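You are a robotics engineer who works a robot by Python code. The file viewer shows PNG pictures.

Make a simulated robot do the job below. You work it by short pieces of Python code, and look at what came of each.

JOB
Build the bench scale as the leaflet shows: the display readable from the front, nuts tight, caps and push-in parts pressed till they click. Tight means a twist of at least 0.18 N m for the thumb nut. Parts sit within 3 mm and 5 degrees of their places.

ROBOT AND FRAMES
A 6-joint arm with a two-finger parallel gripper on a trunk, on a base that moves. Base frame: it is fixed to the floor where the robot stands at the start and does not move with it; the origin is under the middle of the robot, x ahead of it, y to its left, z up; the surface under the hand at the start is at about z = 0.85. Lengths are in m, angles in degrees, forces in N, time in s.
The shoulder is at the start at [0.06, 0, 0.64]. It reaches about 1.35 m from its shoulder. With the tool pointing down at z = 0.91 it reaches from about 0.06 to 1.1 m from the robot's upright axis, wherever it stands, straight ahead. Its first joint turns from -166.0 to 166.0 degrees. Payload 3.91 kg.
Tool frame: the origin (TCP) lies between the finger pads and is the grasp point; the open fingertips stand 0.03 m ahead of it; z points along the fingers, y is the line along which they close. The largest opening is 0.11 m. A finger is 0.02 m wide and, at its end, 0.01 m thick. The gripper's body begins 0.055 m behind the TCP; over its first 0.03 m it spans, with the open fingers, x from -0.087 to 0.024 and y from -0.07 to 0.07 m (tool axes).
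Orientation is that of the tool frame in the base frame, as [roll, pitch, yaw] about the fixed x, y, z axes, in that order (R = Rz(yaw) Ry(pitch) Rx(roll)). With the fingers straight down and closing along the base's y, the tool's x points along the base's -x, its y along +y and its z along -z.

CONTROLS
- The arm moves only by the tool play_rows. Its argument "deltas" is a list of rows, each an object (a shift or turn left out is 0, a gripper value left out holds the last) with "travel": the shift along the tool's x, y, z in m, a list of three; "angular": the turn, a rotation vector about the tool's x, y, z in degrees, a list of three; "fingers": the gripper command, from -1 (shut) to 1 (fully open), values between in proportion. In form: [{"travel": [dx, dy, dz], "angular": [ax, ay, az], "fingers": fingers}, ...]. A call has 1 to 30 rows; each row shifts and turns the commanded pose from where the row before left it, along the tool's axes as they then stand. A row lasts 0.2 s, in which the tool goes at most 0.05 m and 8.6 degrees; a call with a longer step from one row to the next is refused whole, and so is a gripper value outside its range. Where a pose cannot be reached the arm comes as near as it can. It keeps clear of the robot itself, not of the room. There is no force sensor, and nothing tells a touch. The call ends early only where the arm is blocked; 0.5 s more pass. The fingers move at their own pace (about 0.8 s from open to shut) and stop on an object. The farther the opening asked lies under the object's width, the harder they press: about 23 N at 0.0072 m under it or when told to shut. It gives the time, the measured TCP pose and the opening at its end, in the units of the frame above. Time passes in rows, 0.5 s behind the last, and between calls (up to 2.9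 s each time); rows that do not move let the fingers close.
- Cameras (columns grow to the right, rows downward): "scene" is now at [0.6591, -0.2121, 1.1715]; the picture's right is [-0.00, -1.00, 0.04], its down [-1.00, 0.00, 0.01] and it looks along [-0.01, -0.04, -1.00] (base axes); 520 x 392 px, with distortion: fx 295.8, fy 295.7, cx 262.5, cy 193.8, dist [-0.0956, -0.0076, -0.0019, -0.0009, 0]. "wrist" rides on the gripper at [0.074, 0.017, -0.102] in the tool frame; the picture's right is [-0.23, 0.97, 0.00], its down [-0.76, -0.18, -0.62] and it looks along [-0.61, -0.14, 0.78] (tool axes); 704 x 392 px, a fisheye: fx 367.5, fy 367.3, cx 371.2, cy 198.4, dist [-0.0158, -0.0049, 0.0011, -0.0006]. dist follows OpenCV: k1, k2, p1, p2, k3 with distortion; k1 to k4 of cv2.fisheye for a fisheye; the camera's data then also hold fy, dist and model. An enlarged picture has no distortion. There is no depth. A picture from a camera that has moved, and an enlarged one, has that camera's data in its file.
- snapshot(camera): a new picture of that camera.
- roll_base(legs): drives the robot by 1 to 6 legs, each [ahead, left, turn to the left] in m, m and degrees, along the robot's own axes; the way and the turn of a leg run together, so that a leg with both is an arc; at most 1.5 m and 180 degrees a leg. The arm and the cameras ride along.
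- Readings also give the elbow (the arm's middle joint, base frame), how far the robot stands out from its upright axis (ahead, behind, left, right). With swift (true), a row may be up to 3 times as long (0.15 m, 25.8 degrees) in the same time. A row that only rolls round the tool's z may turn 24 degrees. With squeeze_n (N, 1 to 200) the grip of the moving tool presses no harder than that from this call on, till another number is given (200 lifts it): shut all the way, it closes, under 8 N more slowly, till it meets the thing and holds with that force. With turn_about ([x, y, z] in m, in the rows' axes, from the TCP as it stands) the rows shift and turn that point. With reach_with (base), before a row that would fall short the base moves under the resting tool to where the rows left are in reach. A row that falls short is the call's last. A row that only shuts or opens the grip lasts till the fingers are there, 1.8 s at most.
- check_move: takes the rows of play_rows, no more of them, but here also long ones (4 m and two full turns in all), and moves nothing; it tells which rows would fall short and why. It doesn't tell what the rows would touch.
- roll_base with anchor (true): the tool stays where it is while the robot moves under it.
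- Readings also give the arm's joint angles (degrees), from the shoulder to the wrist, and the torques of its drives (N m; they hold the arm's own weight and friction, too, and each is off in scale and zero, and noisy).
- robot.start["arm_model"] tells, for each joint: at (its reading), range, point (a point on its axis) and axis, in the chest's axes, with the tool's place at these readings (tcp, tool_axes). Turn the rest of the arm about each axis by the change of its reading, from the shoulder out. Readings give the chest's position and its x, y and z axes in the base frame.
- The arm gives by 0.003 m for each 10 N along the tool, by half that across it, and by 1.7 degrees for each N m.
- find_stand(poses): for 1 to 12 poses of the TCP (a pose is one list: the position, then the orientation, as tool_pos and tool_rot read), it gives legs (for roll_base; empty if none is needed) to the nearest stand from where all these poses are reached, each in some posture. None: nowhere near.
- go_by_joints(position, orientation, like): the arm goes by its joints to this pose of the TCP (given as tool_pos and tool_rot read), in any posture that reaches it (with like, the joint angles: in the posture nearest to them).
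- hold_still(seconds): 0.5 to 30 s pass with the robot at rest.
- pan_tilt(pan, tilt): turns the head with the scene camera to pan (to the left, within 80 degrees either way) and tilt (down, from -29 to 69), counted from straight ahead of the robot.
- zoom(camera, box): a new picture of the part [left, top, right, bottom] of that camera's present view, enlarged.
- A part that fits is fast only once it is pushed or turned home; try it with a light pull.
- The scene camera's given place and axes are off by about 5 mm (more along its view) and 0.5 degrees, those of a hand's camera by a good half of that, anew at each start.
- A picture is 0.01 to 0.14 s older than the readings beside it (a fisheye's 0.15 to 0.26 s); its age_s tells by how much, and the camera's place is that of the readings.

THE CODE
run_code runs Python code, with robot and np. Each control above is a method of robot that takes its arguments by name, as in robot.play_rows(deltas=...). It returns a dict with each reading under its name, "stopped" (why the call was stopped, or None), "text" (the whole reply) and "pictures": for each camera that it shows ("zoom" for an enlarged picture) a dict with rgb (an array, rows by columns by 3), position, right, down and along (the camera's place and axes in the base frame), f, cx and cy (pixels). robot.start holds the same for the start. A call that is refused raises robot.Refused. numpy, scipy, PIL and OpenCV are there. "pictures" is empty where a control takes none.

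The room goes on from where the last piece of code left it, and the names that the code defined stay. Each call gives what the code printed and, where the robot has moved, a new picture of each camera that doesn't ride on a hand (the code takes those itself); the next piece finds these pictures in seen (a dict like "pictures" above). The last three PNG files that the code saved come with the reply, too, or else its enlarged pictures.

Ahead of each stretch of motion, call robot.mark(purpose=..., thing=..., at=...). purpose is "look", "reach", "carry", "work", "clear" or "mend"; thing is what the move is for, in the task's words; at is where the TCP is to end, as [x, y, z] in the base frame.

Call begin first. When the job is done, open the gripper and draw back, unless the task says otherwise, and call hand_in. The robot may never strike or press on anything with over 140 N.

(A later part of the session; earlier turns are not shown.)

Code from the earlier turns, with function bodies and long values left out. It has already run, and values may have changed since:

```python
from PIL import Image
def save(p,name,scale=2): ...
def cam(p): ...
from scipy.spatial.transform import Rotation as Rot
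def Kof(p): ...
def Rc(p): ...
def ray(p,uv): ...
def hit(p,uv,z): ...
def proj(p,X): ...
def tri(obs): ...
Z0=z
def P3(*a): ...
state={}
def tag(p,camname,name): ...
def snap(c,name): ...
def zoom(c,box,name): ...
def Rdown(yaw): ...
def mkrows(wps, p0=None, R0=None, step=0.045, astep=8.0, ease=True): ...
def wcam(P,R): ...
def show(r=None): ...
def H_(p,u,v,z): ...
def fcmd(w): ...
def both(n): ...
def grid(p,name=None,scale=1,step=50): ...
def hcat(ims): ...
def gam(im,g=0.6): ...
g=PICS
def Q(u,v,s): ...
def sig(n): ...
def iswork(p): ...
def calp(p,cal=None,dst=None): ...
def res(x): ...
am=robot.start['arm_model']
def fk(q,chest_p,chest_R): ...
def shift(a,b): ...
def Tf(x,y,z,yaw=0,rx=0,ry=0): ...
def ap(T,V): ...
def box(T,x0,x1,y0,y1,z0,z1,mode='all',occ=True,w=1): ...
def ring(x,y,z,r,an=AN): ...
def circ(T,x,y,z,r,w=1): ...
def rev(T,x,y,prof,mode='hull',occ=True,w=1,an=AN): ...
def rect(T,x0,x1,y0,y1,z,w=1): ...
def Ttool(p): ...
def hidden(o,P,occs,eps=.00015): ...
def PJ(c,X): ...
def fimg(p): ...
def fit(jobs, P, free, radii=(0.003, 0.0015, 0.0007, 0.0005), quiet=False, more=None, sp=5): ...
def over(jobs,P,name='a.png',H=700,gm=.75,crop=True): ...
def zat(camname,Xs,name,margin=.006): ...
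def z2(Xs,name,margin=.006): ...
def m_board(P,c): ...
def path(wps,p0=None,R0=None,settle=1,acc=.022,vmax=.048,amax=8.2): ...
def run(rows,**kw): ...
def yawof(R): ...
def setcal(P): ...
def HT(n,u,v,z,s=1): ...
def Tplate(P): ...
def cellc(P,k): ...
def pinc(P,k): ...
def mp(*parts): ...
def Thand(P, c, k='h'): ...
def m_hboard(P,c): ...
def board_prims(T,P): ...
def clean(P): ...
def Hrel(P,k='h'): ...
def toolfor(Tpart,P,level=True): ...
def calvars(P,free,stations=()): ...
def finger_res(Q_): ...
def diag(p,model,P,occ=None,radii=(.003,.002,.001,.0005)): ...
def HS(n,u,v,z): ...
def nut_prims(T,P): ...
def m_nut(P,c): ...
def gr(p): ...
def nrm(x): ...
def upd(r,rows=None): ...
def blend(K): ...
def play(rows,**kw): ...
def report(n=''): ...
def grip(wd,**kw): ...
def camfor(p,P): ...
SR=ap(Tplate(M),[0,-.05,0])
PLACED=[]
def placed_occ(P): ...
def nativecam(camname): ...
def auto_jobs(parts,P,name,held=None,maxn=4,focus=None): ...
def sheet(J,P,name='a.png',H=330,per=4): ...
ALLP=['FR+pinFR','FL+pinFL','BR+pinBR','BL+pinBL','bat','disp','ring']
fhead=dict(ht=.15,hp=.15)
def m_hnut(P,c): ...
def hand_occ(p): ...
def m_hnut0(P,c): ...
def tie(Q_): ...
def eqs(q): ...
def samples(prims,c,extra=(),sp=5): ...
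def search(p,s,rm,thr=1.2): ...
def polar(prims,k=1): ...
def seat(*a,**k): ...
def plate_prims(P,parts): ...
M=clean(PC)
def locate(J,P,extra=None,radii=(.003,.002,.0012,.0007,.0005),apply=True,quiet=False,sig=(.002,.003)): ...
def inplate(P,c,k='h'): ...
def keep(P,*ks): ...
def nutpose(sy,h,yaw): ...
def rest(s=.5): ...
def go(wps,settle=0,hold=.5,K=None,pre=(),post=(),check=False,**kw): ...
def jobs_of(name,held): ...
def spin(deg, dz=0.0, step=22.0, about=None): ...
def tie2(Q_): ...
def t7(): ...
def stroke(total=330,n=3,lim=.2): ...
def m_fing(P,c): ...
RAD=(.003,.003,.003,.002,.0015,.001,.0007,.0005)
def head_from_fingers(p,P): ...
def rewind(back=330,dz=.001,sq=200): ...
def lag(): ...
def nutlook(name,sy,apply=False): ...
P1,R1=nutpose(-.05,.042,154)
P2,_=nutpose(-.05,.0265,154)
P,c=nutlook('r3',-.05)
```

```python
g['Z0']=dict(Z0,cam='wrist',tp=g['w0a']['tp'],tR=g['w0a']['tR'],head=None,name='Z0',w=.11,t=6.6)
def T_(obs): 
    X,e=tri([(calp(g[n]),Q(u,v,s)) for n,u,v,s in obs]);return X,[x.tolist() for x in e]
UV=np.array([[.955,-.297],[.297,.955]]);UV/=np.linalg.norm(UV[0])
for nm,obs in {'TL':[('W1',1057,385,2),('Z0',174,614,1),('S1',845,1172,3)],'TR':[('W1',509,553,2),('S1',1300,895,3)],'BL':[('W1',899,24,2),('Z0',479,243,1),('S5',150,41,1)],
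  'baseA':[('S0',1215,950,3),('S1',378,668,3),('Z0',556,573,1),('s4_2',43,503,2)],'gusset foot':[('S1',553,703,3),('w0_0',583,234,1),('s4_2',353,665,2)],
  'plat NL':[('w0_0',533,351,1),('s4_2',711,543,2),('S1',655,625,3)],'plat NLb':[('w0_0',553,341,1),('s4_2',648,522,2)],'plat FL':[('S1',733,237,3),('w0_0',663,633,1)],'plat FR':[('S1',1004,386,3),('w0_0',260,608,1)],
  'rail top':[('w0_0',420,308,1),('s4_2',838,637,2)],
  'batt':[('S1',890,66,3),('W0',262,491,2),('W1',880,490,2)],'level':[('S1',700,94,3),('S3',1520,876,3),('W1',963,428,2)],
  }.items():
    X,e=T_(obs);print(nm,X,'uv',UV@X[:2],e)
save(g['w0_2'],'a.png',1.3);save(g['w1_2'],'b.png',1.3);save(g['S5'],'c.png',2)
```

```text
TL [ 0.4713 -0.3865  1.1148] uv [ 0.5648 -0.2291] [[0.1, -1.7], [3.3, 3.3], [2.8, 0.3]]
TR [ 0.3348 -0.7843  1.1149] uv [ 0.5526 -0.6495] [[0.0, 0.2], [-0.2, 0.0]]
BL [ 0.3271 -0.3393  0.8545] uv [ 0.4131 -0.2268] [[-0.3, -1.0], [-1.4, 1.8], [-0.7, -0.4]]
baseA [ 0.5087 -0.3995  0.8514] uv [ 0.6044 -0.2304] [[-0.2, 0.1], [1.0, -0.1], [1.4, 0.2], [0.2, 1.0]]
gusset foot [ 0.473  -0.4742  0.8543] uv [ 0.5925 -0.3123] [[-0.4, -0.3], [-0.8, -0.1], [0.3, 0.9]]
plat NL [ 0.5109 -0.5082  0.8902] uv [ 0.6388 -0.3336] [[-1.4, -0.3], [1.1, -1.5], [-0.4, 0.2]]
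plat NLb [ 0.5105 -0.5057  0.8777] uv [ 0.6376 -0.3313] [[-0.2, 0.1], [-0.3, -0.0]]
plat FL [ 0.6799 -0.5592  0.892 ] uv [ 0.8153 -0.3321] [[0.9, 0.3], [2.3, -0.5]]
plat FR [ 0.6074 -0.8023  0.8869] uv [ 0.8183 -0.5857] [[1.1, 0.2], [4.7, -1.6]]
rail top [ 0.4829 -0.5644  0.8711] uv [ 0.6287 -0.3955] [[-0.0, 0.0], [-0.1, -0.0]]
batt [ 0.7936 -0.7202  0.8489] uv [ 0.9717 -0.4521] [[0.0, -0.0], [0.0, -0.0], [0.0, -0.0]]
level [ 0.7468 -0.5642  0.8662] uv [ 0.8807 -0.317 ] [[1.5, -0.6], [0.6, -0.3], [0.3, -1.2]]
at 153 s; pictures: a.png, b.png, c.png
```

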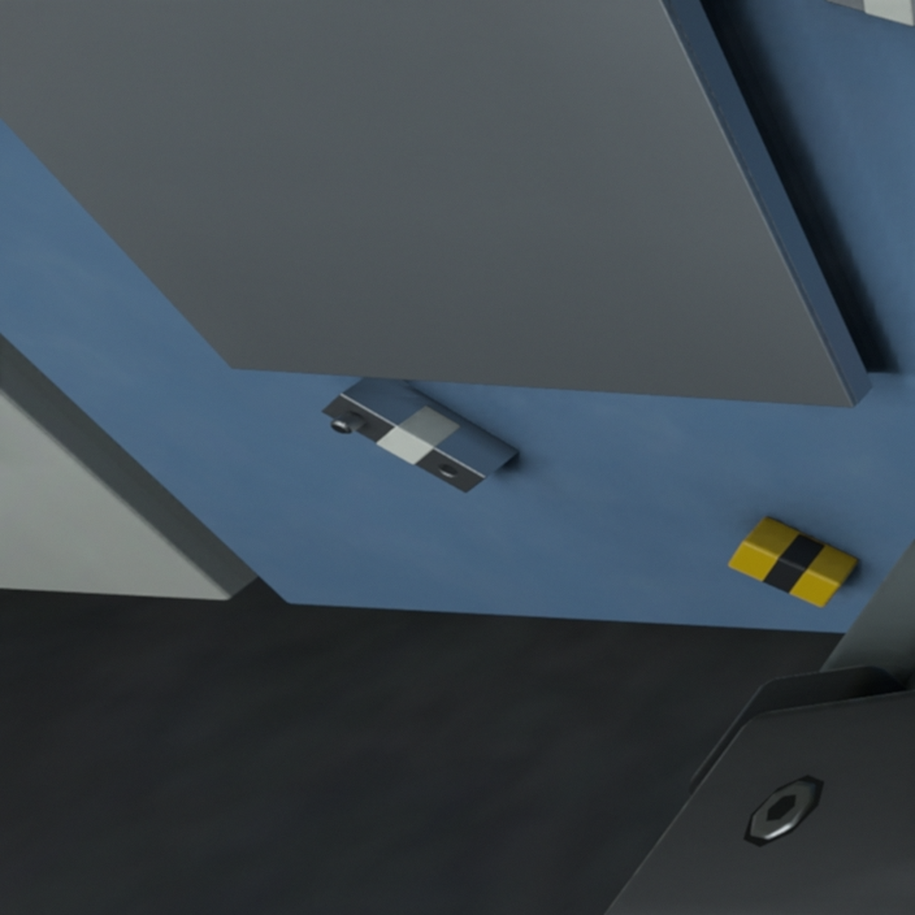

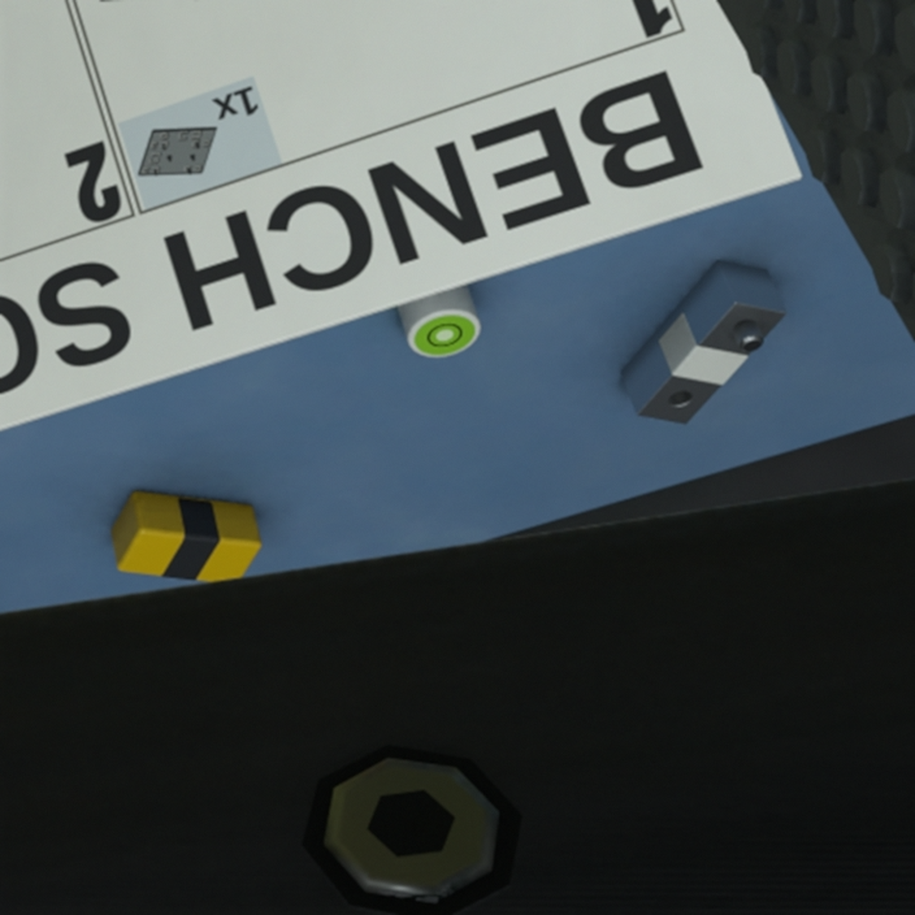

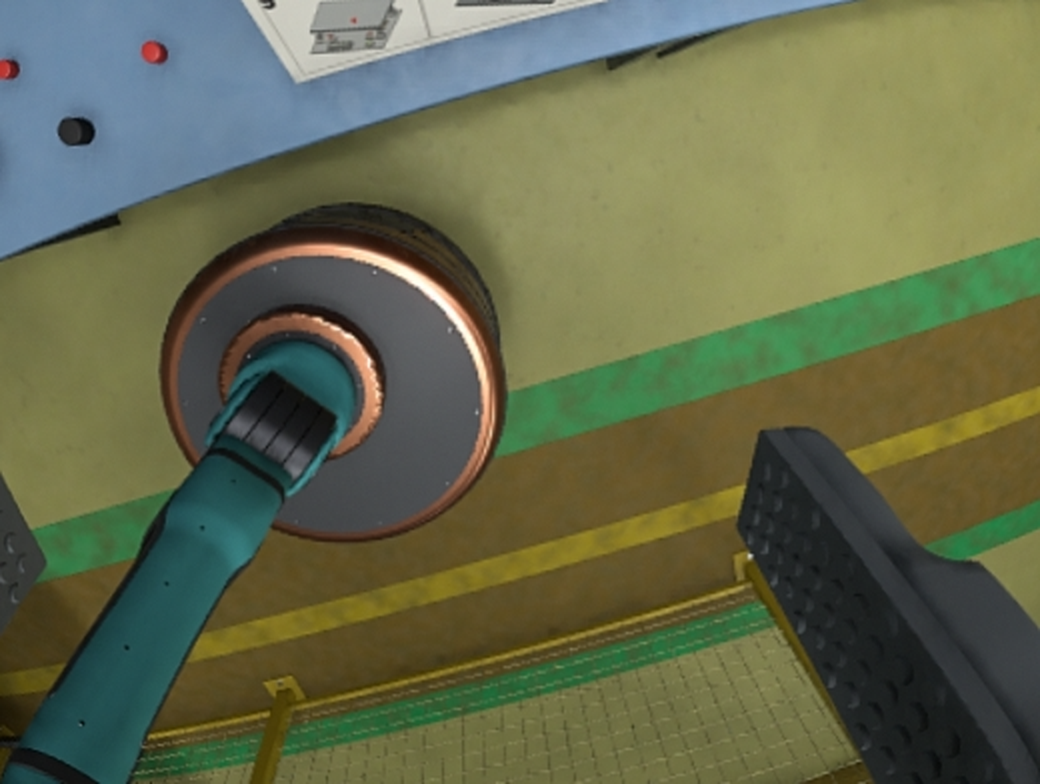

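```python
print('legs',[ (UV@hit(calp(g['S5']),Q(u,v,2),0)[:2]).round(2) for u,v in((120,220),(610,65),(660,52))])
print('edge',[ (UV@hit(calp(g['S5']),Q(u,v,2),.85)[:2]).round(3) for u,v in((0,260),(400,125),(850,2))])
LT=np.array([[.4713,-.3865,1.115],[.3348,-.7843,1.115]]);LB=np.array([[.3271,-.3393,.854],[.1906,-.7371,.854]])
LP=np.array([(LB[0]*(1-a)+LB[1]*a)*(1-b)+(LT[0]*(1-a)+LT[1]*a)*b for a in np.linspace(0,1,43) for b in np.linspace(0,1,16)])
xy=lambda u,v:UV.T@np.array([u,v])
EDGE=np.array([[*xy(.375,v),z] for v in np.linspace(-.75,.5,126) for z in(.85,.80)])
ptsm=np.array(am['point']);L1=np.linalg.norm(ptsm[3]-ptsm[1]);L2=np.linalg.norm(ptsm[5]-ptsm[3])
ax5=np.array(am['axis'][4]);d_=(ptsm[5]-ptsm[3]);along=d_@ax5;offs=np.linalg.norm(d_-along*ax5);print(L1,L2,along,offs)
def segd(X,a,b):
    t=np.clip((X-a)@(b-a)/((b-a)@(b-a)),0,1);return np.linalg.norm(X-(a+t[:,None]*(b-a)),axis=1).min()
def arm(S,p,R):
    W=p-R[:,2]*.205;d=W-S;r=np.hypot(d[0],d[1]);e=np.array([d[0]/r,d[1]/r,0]);D=np.hypot(r,d[2])
    if D>L1+L2-.012: return None
    a=np.arctan2(d[2],r)+np.arccos((L1**2+D**2-L2**2)/(2*L1*D));E=S+L1*(np.cos(a)*e+[0,0,np.sin(a)])
    f=W-E;b=np.arctan2(f[2],f@e)-np.arcsin(offs/L2);u=np.cos(b)*e+[0,0,np.sin(b)]
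    return E,W-u*along,W
def clear(S,p,R):
    o=arm(S,np.array(p,float),R)
    if o is None: return np.array([-1,-1,-1])
    E,F,W=o;return np.array([min(segd(LP,F,W),segd(LP,W,p-R[:,2]*.06)),min(segd(LP,S,E),segd(LP,E,F)),segd(EDGE,S,E)])
TG={'batt':[.783,-.703,.888],'cellC':[.668,-.805,.888],'cellB':[.825,-.505,.888],'level':[.746,-.563,.888],'red4':[.69,-.50,.885],'cellA':[.537,-.453,.888],'plateFL':[.68,-.04,.9],'blackL':[.675,.275,.888],'cellL':[.845,.165,.888]}
for su,sv in[(.057,.018),(.2,.25),(.2,.15),(.2,0),(.2,-.15),(.2,-.3),(.15,-.3),(.24,-.3),(.2,-.45),(.1,-.45)]:
    S=np.array([*xy(su,sv),.64]);print((su,sv),' | '.join('%s %s'%(k,(clear(S,p,Rdown(0))*1e3).round().astype(int).tolist()) for k,p in TG.items()))
```

```text
legs [array([0.41, 0.45]), array([ 0.41, -0.68]), array([ 0.41, -0.79])]
edge [array([0.368, 0.084]), array([ 0.361, -0.291]), array([ 0.366, -0.682])]
0.5945896484130883 0.5490767614823997 0.54712861 0.04620744624399021
(0.057, 0.018) batt [4, 44, 54] | cellC [3, 57, 71] | cellB [98, 194, 127] | level [46, 210, 153] | red4 [57, 299, 202] | cellA [9, 379, 273] | plateFL [362, 410, 285] | blackL [531, 422, 276] | cellL [471, 395, 211]
(0.2, 0.25) batt [128, 159, 7] | cellC [-1000, -1000, -1000] | cellB [200, 305, 48] | level [137, 282, 57] | red4 [128, 357, 92] | cellA [35, 453, 137] | plateFL [404, 535, 191] | blackL [601, 519, 199] | cellL [569, 520, 158]
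(0.2, 0.15) batt [75, 128, 14] | cellC [10, 58, 12] | cellB [173, 272, 65] | level [115, 262, 76] | red4 [110, 340, 108] | cellA [26, 400, 153] | plateFL [391, 445, 193] | blackL [539, 430, 185] | cellL [513, 432, 147]
(0.2, 0) batt [53, 104, 48] | cellC [40, 100, 57] | cellB [127, 222, 83] | level [85, 226, 98] | red4 [79, 262, 129] | cellA [12, 313, 176] | plateFL [343, 318, 186] | blackL [457, 315, 162] | cellL [424, 310, 126]
(0.2, -0.15) batt [74, 107, 70] | cellC [66, 119, 84] | cellB [88, 143, 93] | level [75, 160, 112] | red4 [58, 193, 143] | cellA [8, 249, 192] | plateFL [284, 221, 168] | blackL [386, 224, 140] | cellL [338, 205, 102]
(0.2, -0.3) batt [82, 114, 82] | cellC [75, 136, 104] | cellB [82, 126, 94] | level [76, 152, 119] | red4 [58, 182, 146] | cellA [7, 239, 196] | plateFL [228, 180, 144] | blackL [320, 164, 119] | cellL [258, 125, 72]
(0.15, -0.3) batt [66, 134, 105] | cellC [64, 161, 130] | cellB [69, 148, 117] | level [68, 178, 145] | red4 [55, 210, 176] | cellA [8, 272, 233] | plateFL [242, 216, 180] | blackL [339, 202, 154] | cellL [270, 156, 96]
(0.24, -0.3) batt [92, 94, 62] | cellC [83, 113, 80] | cellB [91, 106, 72] | level [81, 130, 95] | red4 [60, 157, 121] | cellA [6, 212, 166] | plateFL [217, 149, 113] | blackL [303, 132, 89] | cellL [246, 98, 49]
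(0.2, -0.45) batt [85, 114, 86] | cellC [78, 146, 116] | cellB [79, 114, 85] | level [77, 144, 115] | red4 [60, 169, 138] | cellA [10, 223, 187] | plateFL [177, 152, 120] | blackL [246, 122, 85] | cellL [187, 57, 10]
(0.1, -0.45) batt [51, 145, 125] | cellC [58, 192, 166] | cellB [46, 146, 125] | level [57, 191, 164] | red4 [49, 225, 195] | cellA [9, 291, 259] | plateFL [201, 217, 185] | blackL [268, 180, 118] | cellL [-1000, -1000, -1000]
at 153 s; pictures: none, as the robot has not moved
```

```python
PLACED.append(lambda P:[rev(Tplate(P),0,-.05,[(.013,.015),(.013,.025)],'none')])
robot.mark(purpose='clear',thing='thumb nut',at=(state['p']+[0,0,.06]).tolist())
grip(.034)
robot.mark(purpose='reach',thing='battery',at=[.783,-.703,.888])
go([dict(p=state['p']+[0,0,.05],v=.03,r=.03),dict(p=[.765,-.23,1.04],R=Rdown(15),f=.05)],hold=0)
def roll(legs,**kw):
    r=robot.roll_base(legs=legs,**kw);upd(r);state['p'],state['R']=state['rp'].copy(),state['rR'].copy();print(r['text']);return r
def shoulder(): return np.array(state['r']['chest position'])
S=np.array(xy(.187,-.33));d=S-shoulder()[:2];print(d)
r=roll([[float(d[0]),float(d[1]),0]])
rest();w,s=both('e0');save(w,'w.png',2)
print(UV@shoulder()[:2],{k:(clear(shoulder(),p,Rdown(0))*1e3).round() for k,p in TG.items()})
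```

```text
t 153.5 grip cmd [ 0.7654 -0.1546  0.9048] yaw -7.0 read-cmd mm [0.5 1.7 0.1] deg [-0.1   0.01 -0.  ] w 0.0343 q [12.2, 12.7, 0.0, 91.9, -0.1, 75.0, -5.3] tq [0.62, -34.54, -0.63, -20.91, -0.02, -0.09, -0.01]
t 155.3 rows 6 cmd [ 0.765 -0.23   1.04 ] yaw 15.0 read-cmd mm [-0.6  1.6  0.4] deg [-0.34 -0.3  -0.2 ] w 0.0503 q [17.9, 13.8, 0.0, 76.3, -0.2, 89.3, -32.8] tq [0.58, -36.25, -0.01, -20.4, 0.02, -0.07, -0.07]
[ 0.0185 -0.3701]
time: 157.7
tool_pos: [0.7831, -0.5946, 1.0411]
tool_rot: [-179.6, 0.3, -165.2]
grip_width: 0.0503
joint angles: [17.8, 13.8, 0.0, 76.3, -0.2, 89.3, -32.6]
joint torques: [1.77, -34.79, 0.06, -20.46, 0.05, -0.16, -0.01]
elbow: [0.2559, -0.424, 1.2059]
robot x, y, heading: [0.0228, -0.3693, 0.1]
stands out: [0.881, 0.305, 0.305, 0.305]
chest position: [0.0816, -0.3691, 0.6389]
chest axes: [[1.0, 0.0004, -0.004], [-0.0004, 1.0, 0.0007], [0.004, -0.0007, 1.0]]
head pan, tilt: [0.0, 27.0]
[ 0.1876 -0.3283] {'batt': array([ 79., 120.,  90.]), 'cellC': array([ 73., 145., 114.]), 'cellB': array([ 78., 130.,  99.]), 'level': array([ 74., 158., 125.]), 'red4': array([ 57., 187., 153.]), 'cellA': array([  8., 246., 205.]), 'plateFL': array([222., 184., 148.]), 'blackL': array([311., 165., 123.]), 'cellL': array([246., 120.,  70.])}
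at 158 s; pictures: scene, w.png
```

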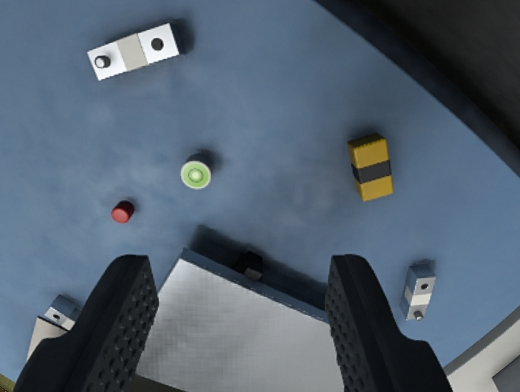

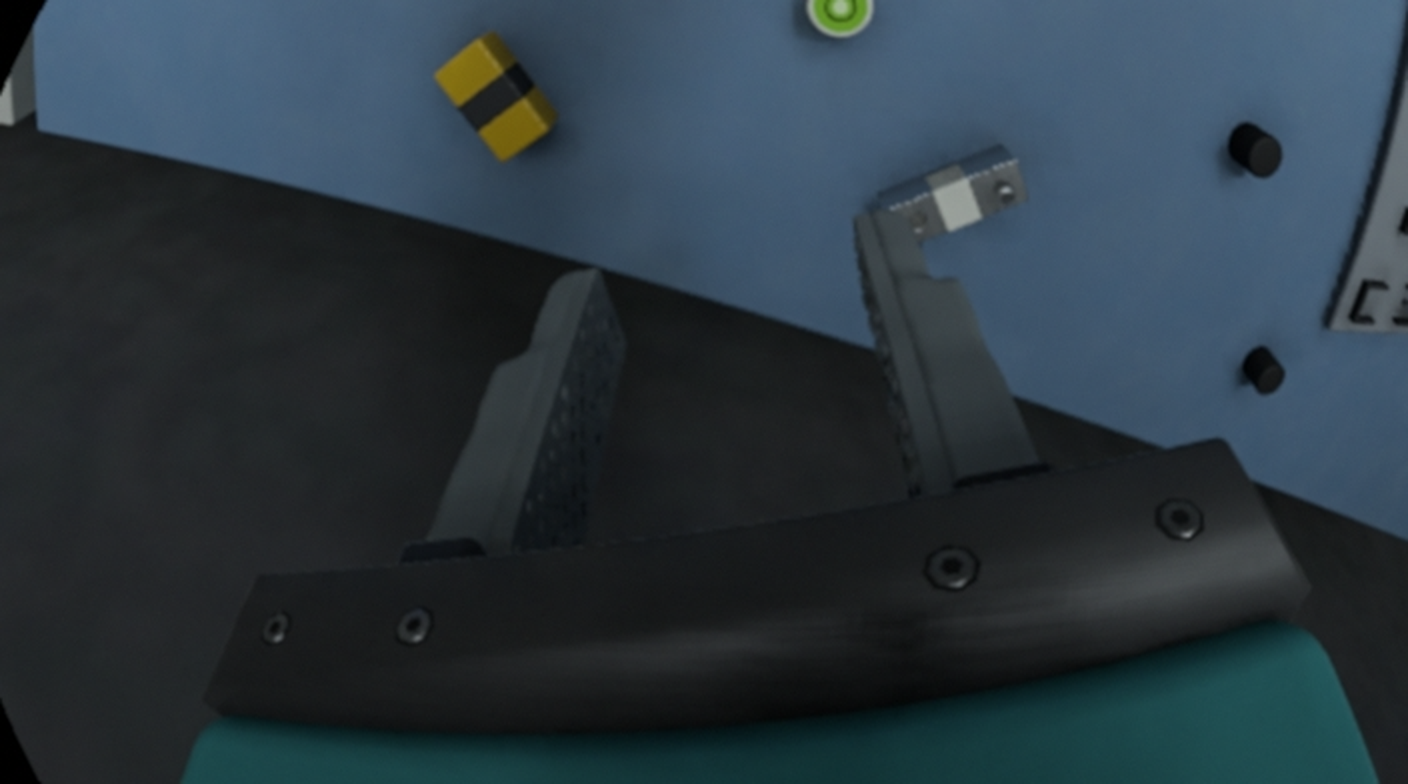

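```python
def HN(n,u,v,z,s=1): return hit(camfor(g[n],M),Q(u,v,s),z)
def bbox(T,hx,hy,h,bev=.0007,pol=0,w=1):
    V=[[x*(hx-(bev if z==0 else 0)),y*(hy-(bev if z==0 else 0)),z] for x in(-1,1) for y in(-1,1) for z in(0,-bev,-h)]
    return dict(V=ap(T,V),E='hull',occ=True,w=w,pol=pol)
def Tw_(P): return Tf(P['x'],P['y'],P['z'],P['yaw'])
def batt_prims(T,P): return [bbox(T,P['Bx'],P['By'],P['Bh'],pol=3)]
def m_batt(P,c): return batt_prims(Tw_(P),P)
def m_hbatt(P,c): return batt_prims(Thand(P,c),P)
X,e=tri([(camfor(g['e0s'],M),[373,172]),(camfor(g['e0w'],M),Q(487,100,2))]);print(X,e)
d=HN('e0s',369,150,X[2])-HN('e0s',377,196,X[2]);yw=np.degrees(np.arctan2(d[1],d[0]));print(yw)
a,b=z2([X],'e0z',.04);Jb=[(a,m_batt),(b,m_batt)]
Pb=dict(M,x=X[0],y=X[1],z=X[2],yaw=yw,Bx=.024,By=.013,Bh=.016)
Pb=clean(fit(Jb,Pb,dict(x=.003,y=.003,z=.003,yaw=8,Bx=.001,By=.001,Bh=.003,ht=.05,hp=.15),radii=RAD))
over(Jb,Pb,H=500)
for n,bx in(('e0_cB',[70,5,200,100]),('e0_cC',[375,245,465,335]),('e0_lv',[100,130,240,235]),('e0_pl',[150,215,350,365]),('e0_cA',[10,275,100,345])): zoom('scene',bx,n)
zoom('wrist',[425,55,530,140],'e0w_cB');zoom('wrist',[585,40,675,210],'e0w_blk')
Image.fromarray(gam(np.concatenate([hcat([g[n]['rgb'] for n in l]) for l in(('e0_cB','e0_cC'),('e0_lv','e0_pl'))],0))).save('b.png')
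```

```text
[ 0.7847 -0.6949  0.866 ] [array([1. , 0.1]), array([ 0.9, -0.4])]
33.18802094945753
x=0.7857(0.0002) y=-0.6934(0.0002) z=0.8685(0.0006) yaw=32.8292(0.1543) Bx=0.0239(0.0001) By=0.0128(0.0001) Bh=0.0183(0.0004) ht=0.0642(0.0489) hp=0.0116(0.0149)
e0zs n=142 med=0.02mm  e0zw n=192 med=0.03mm
at 158 s; pictures: a.png, b.png
```

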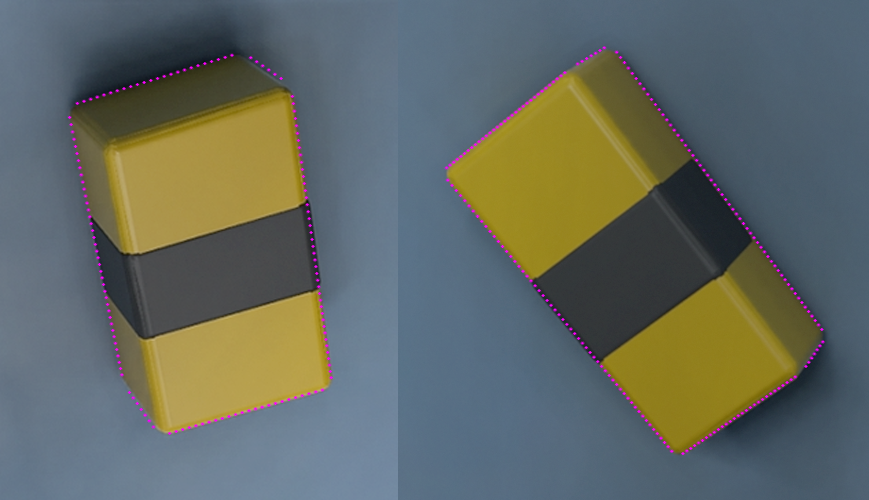

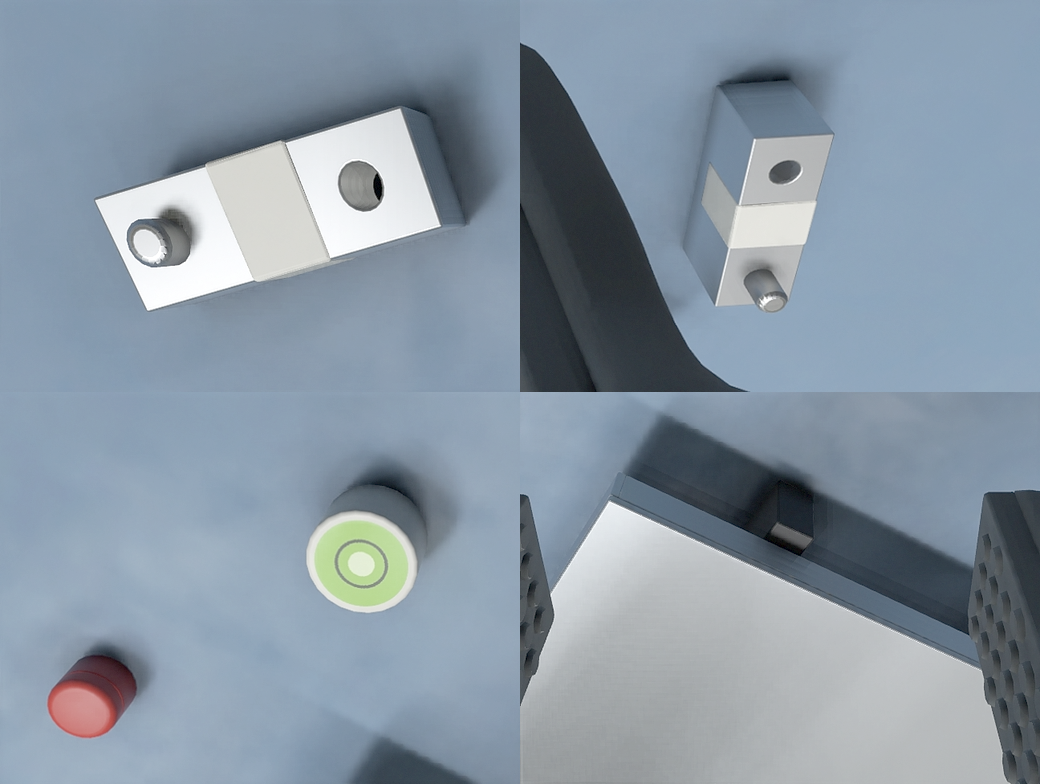

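```python
M.update(Bx=.024,By=.013,Bh=.018)
def safe(wps,lim=(.068,.075,.068)):
    rows,_,_=path(wps,settle=0);p,R=state['p'].copy(),state['R'].copy();m=np.ones(3);S=shoulder()
    for w in rows:
        p=p+R@np.array(w['travel']);R=R@Rot.from_rotvec(w['angular'],degrees=True).as_matrix();m=np.minimum(m,clear(S,p,R))
    print('clearance mm',(m*1e3).round());assert (m>=lim).all();return wps
G=np.array([Pb['x'],Pb['y'],Pb['z']-.0105+.03]);R=Rdown(Pb['yaw'])
go(safe([dict(p=G+[0,0,.05],R=R,f=.05,r=.03),dict(p=G,v=.02)]),hold=0,K=0,check=True)
grip(-1)
w,s=both('e1');save(w,'w.png',1.5)
```

```text
clearance mm [ 79. 120.  90.]
t 160.1 rows 7 cmd [ 0.7857 -0.6934  0.888 ] yaw 32.8 read-cmd mm [ 0.4 -0.9 -1.7] deg [ 0.22  0.02 -0.23] w 0.0503 q [24.8, 18.5, 0.0, 85.9, 0.2, 75.4, -57.5] tq [-0.23, -39.66, 0.13, -20.24, 0.11, -0.19, -0.08]
t 160.9 grip cmd [ 0.7857 -0.6934  0.888 ] yaw 32.8 read-cmd mm [-0.1 -1.4 -1.8] deg [ 0.31  0.08 -0.23] w 0.0252 q [24.8, 18.6, 0.0, 85.8, 0.2, 75.5, -57.5] tq [0.43, -38.68, -0.41, -20.31, -0.06, -0.11, -0.05]
at 161 s; pictures: scene, w.png
```

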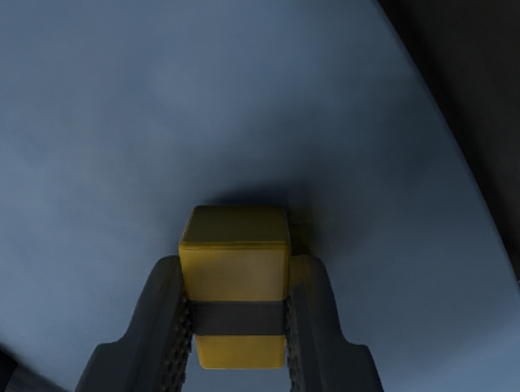

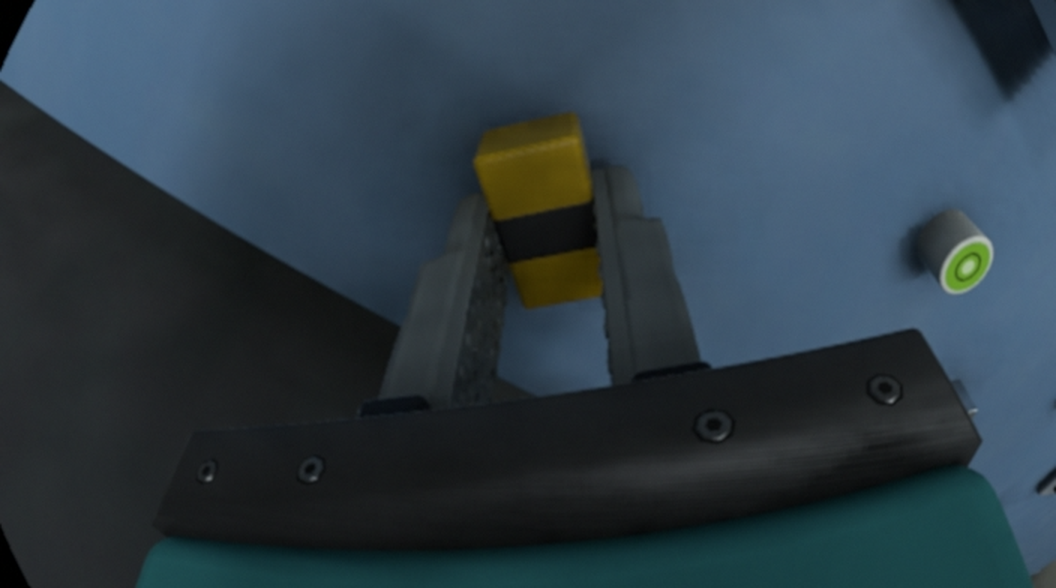

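```python
M.update(hx=0.,hy=0.,hz=-.0185,hyaw=0.,hrx=0.,hry=0.,ht=-.05,hp=0.)
def tgt(x,y,h,yaw=0,level=True): return toolfor(Tplate(M)@Tf(x,y,h,yaw),M,level)
P1,R1=tgt(0,-.11,.038)
robot.mark(purpose='carry',thing='battery',at=tgt(0,-.11,.018)[0].tolist())
go(safe([dict(p=state['p']+[0,0,.075],v=.035,r=.04),dict(p=P1+[0,0,.045],R=R1,r=.035),dict(p=P1,v=.02)]),check=True)
def look(name,held,extra=None,apply=True,maxn=3,parts=None,rad=.035,radii=RAD,sig=(.002,.003)):
    X=Thand(M,dict(tp=state['p'],tR=state['R']))[:3,3]-[0,0,.008];a,b=z2([X],name+'z',rad);Jh=[(a,held,lambda P,c:placed_occ(P)),(b,held,lambda P,c:placed_occ(P))]
    Jp=auto_jobs(parts or ALLP,M,name,held,maxn=maxn)
    P,c=locate(Jp+Jh,M,extra or dict(hx=.002,hy=.0003,hz=.002,hyaw=.5,hry=1,hrx=.3),apply=apply,radii=radii,sig=sig)
    print('part in plate',*inplate(P,c));sheet(Jh+Jp,P,'a.png');return P,c
w,s=both('e2')
P,c=look('e2',m_hbatt,apply=False,radii=(.006,.006,.004)+RAD,sig=(.005,.005))
```

```text
clearance mm [ 86. 122.  92.]
t 165.8 rows 15 cmd [ 0.7694 -0.2144  0.9164] yaw 4.1 read-cmd mm [-3.  -2.1 -1.7] deg [-0.09 -0.11  0.35] w 0.0252 q [-12.4, 11.0, 0.0, 93.2, -0.1, 75.5, 8.0] tq [0.42, -33.06, -0.55, -20.36, -0.09, -0.1, 0.04]
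ht=-0.1146(0.0240) hp=-0.0619(0.0197) hx=-0.0010(0.0001) hy=0.0001(0.0001) hz=-0.0172(0.0001) hyaw=0.4525(0.3027) hry=0.6151(0.4207) hrx=-0.0347(0.2755)
e2s_BR+pinBR n=340 med=0.10mm  e2s_bat n=208 med=0.11mm  e2s_FR+pinFR n=93 med=0.08mm  e2w_bat n=193 med=0.03mm  e2w_BL+pinBL n=250 med=0.04mm  e2w_BR+pinBR n=153 med=0.03mm  e2zs n=60 med=0.12mm  e2zw n=108 med=0.11mm
hand correction mm [-1.77 -2.55 -0.86] deg [0.01 0.15 0.15] head -0.11 -0.06
part in plate [-0.004  -0.1128  0.0379] [-0.04  0.74  0.71]
at 166 s; pictures: scene, a.png
```

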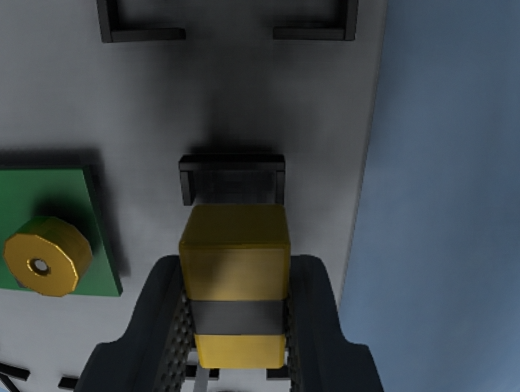

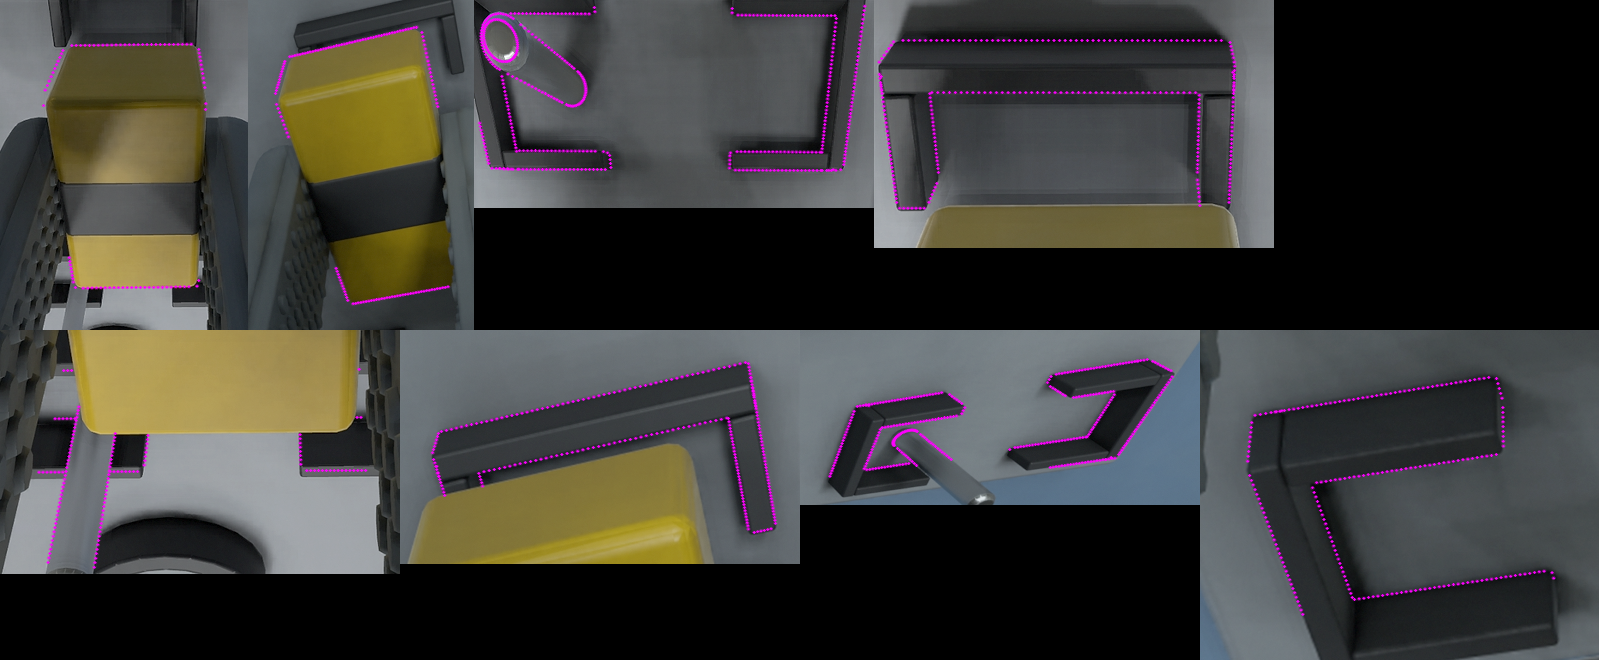

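```python
SPH=np.array([[np.cos(a)*np.cos(e),np.sin(a)*np.cos(e),np.sin(e)] for a in np.radians([0,30,60,90]) for e in np.radians([0,30,60])]+[[0,0,1]])
def rbox(T,hx,hy,h,r,pol=0,w=1):
    V=np.vstack([(np.array([hx-r,hy-r,h/2-r])+r*SPH)*[x,y,z]-[0,0,h/2] for x in(-1,1) for y in(-1,1) for z in(-1,1)])
    return dict(V=ap(T,V),E='hull',occ=True,w=w,pol=pol)
def batt_prims(T,P): return [rbox(T,P['Bx'],P['By'],P['Bh'],P['Br'],pol=3)]
M['Br']=.0015
Jh=[(g['e2zs'],m_hbatt),(g['e2zw'],m_hbatt)];Jp=jobs_of('e2',m_hbatt)
Jf=[(g['e2zs'],m_fing,m_hbatt)]
print('finger tilt',head_from_fingers(g['e2zs'],M)[0]-.09)
P_=dict(P);f={k:.002 if k[-1] in'012' else .004 for k in P if k.startswith('st165')};f.update(fhead,hx=.002,hy=.0003,hz=.002,hyaw=.5,hry=1,Br=.0005);P_['Br']=.0015
for k in f:
    if k.startswith('st'): P_['_'+k]=P_[k] if k[-1] in'012' else 0
P_=fit(Jp+Jh,P_,f,radii=(.003,.003,.002,.002,.0015,.001,.0007,.0005));c=camfor(g['e2zs'],P_)
print([round(P_[k]*1e3,2) for k in f if k.startswith('st')],*inplate(P_,c));sheet(Jh+Jp,P_,'a.png')
```

```text
finger tilt -0.09308833849961462
ht=-0.1346(0.0211) hp=-0.0663(0.0159) hx=-0.0010(0.0001) hy=0.0002(0.0001) hz=-0.0174(0.0001) hyaw=0.5965(0.2139) hry=1.0408(0.3283) Br=0.0008(0.0001)
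e2s_BR+pinBR n=439 med=0.09mm  e2s_bat n=254 med=0.09mm  e2s_FR+pinFR n=135 med=0.08mm  e2w_bat n=234 med=0.03mm  e2w_BL+pinBL n=344 med=0.04mm  e2w_BR+pinBR n=217 med=0.03mm  e2zs n=98 med=0.11mm  e2zw n=145 med=0.05mm
[np.float64(-1.77), np.float64(-2.56), np.float64(-0.98), np.float64(0.46), np.float64(1.6), np.float64(2.79)] [-0.0039 -0.1128  0.0376] [-0.03  1.1   0.86]
at 166 s; pictures: a.png
```

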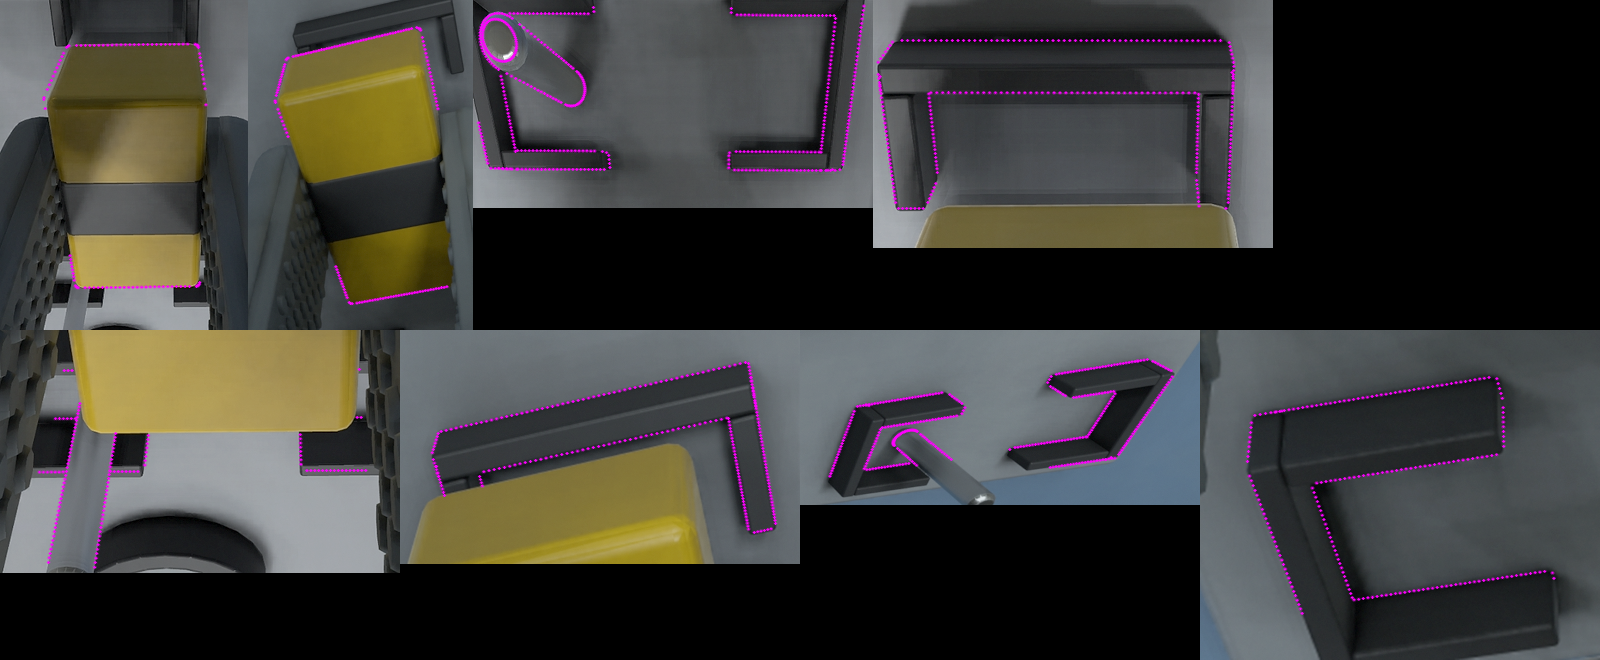

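```python
state['p'],state['R']=c['tp'].copy(),c['tR'].copy();keep(P_,'hx','hz');M.update(hy=0.,hyaw=.3,Br=.0015,By=.0129)
P1,R1=tgt(0,-.11,.0265)
go([dict(p=P1+[0,0,.003],R=R1,v=.008,r=.002),dict(p=P1,v=.005)])
P,c=look('e3',m_hbatt,extra=dict(hx=.002,hy=.0002,hz=.002,hyaw=.4,hry=.5))
over([(g['e3zs'],m_hbatt),(g['e3zw'],m_hbatt),(g['e3zs'],mp('bat'),m_hbatt),(g['e3zw'],mp('bat'),m_hbatt)],P,'b.png')
```

```text
t 167.2 rows 2 cmd [ 0.7704 -0.2144  0.9038] yaw 3.8 read-cmd mm [ 0.4  0.7 -0.1] deg [-0.11  0.09 -0.14] w 0.0252 q [-12.7, 11.7, 0.0, 93.4, -0.1, 74.7, 9.1] tq [1.1, -32.36, -0.21, -21.12, -0.06, -0.48, -0.06]
ht=-0.1472(0.0254) hp=-0.0589(0.0185) hx=-0.0016(0.0001) hy=0.0002(0.0001) hz=-0.0169(0.0001) hyaw=0.2351(0.2227) hry=-0.1128(0.3769)
e3s_BR+pinBR n=347 med=0.09mm  e3s_bat n=181 med=0.11mm  e3s_FR+pinFR n=151 med=0.10mm  e3w_bat n=211 med=0.03mm  e3w_BL+pinBL n=245 med=0.04mm  e3w_BR+pinBR n=92 med=0.04mm  e3zs n=71 med=0.14mm  e3zw n=108 med=0.05mm
hand correction mm [0.35 0.71 0.59] deg [-0.06  0.26 -0.25] head -0.15 -0.06
part in plate [-0.0002 -0.1092  0.0276] [-0.05  0.15 -0.32]
at 167 s; pictures: scene, a.png, b.png
```

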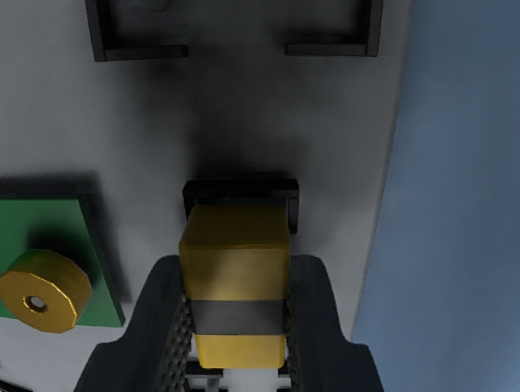

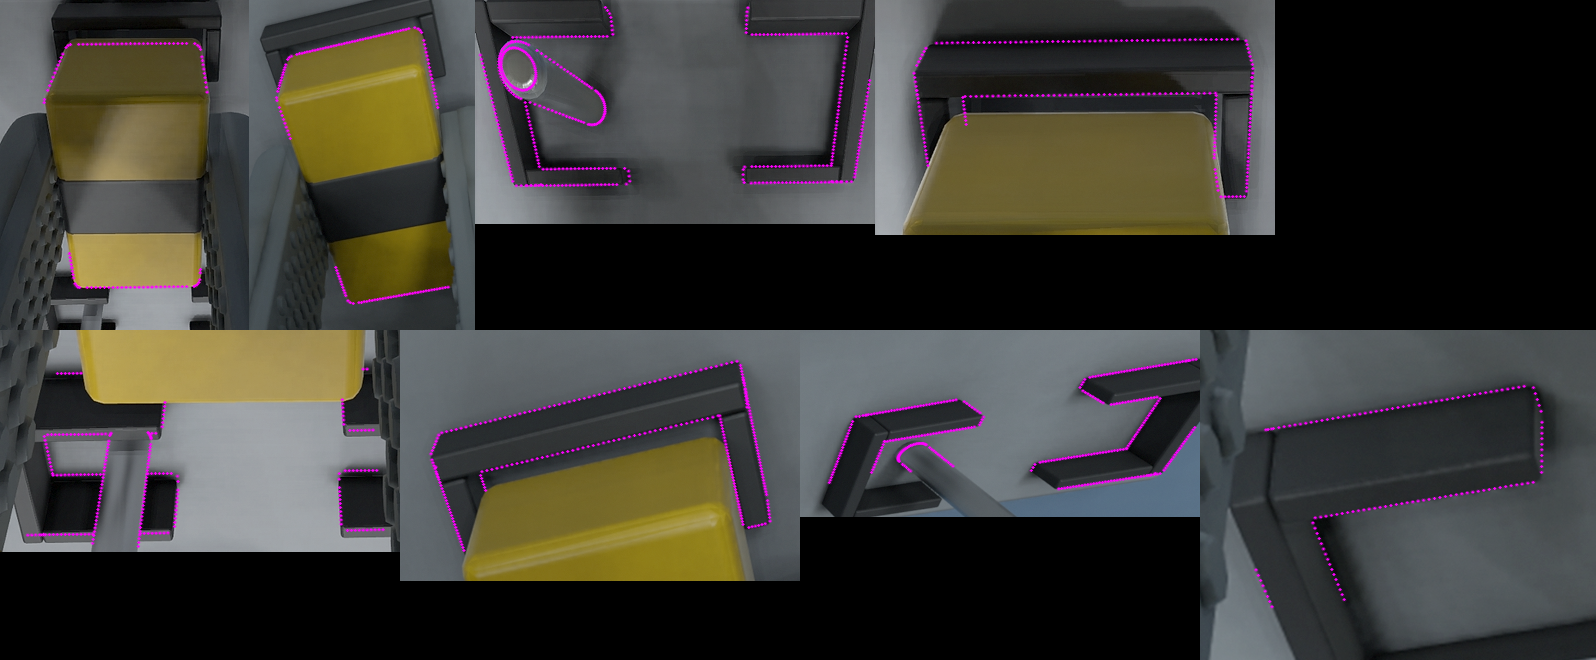

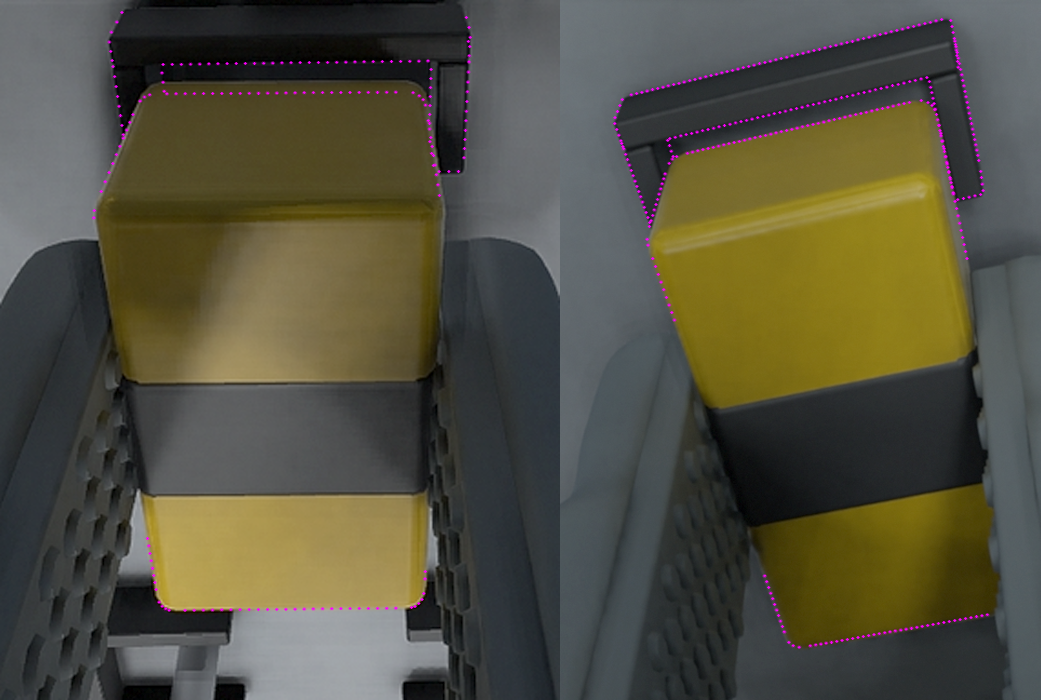

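```python
Jp=jobs_of('e3',m_hbatt)
P1_,c1=locate(Jp[:3],M,apply=False,sig=(.003,.006));P2_,c2=locate(Jp[3:],M,apply=False,sig=(.003,.006))
sheet(Jp[:3],P1_,'a.png',per=3)
def batt_prims(T,P):
    o=[rbox(T,P['Bx'],P['By'],P['Bh'],P['Br'],pol=3)]
    r_=rect(T,-P['Bb'],P['Bb'],-.01,.01,.0002);r_['E']=[(1,2),(3,0)];return o+[r_]
Jh=[(g['e3zs'],m_hbatt),(g['e3zw'],m_hbatt)]
Q_=fit(Jh,dict(clean(P),Bb=.0072,hx=-.001,hz=-.0175,hry=0.),dict(hx=.002,hy=.0002,hz=.002,hyaw=.4,hry=.5,Bx=.0005,By=.0003,Bh=.001,Br=.0005,Bb=.001,ht=.05,hp=.05),radii=(.0015,.0015,.0015,.001,.0007,.0005))
over(Jh,Q_,'b.png')
```

```text
ht=-0.1948(0.1366) hp=-0.0536(0.1383)
e3s_BR+pinBR n=346 med=0.07mm  e3s_bat n=173 med=0.10mm  e3s_FR+pinFR n=155 med=0.05mm
hand correction mm [0.57 0.85 0.66] deg [-0.23  0.31 -0.21] head -0.19 -0.05
ht=-0.1346(0.1500) hp=-0.0663(0.1500)
e3w_bat n=213 med=0.03mm  e3w_BL+pinBL n=245 med=0.02mm  e3w_BR+pinBR n=92 med=0.03mm
hand correction mm [0.3  0.72 0.43] deg [-0.06  0.16 -0.27] head -0.13 -0.07
hx=-0.0012(0.0001) hy=0.0002(0.0001) hz=-0.0169(0.0001) hyaw=0.2268(0.1829) hry=0.4207(0.2042) Bx=0.0239(0.0002) By=0.0129(0.0001) Bh=0.0193(0.0003) Br=0.0016(0.0003) Bb=0.0067(0.0001) ht=-0.1395(0.0490) hp=-0.0800(0.0338)
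e3zs n=144 med=0.03mm  e3zw n=212 med=0.02mm
at 167 s; pictures: a.png, b.png
```

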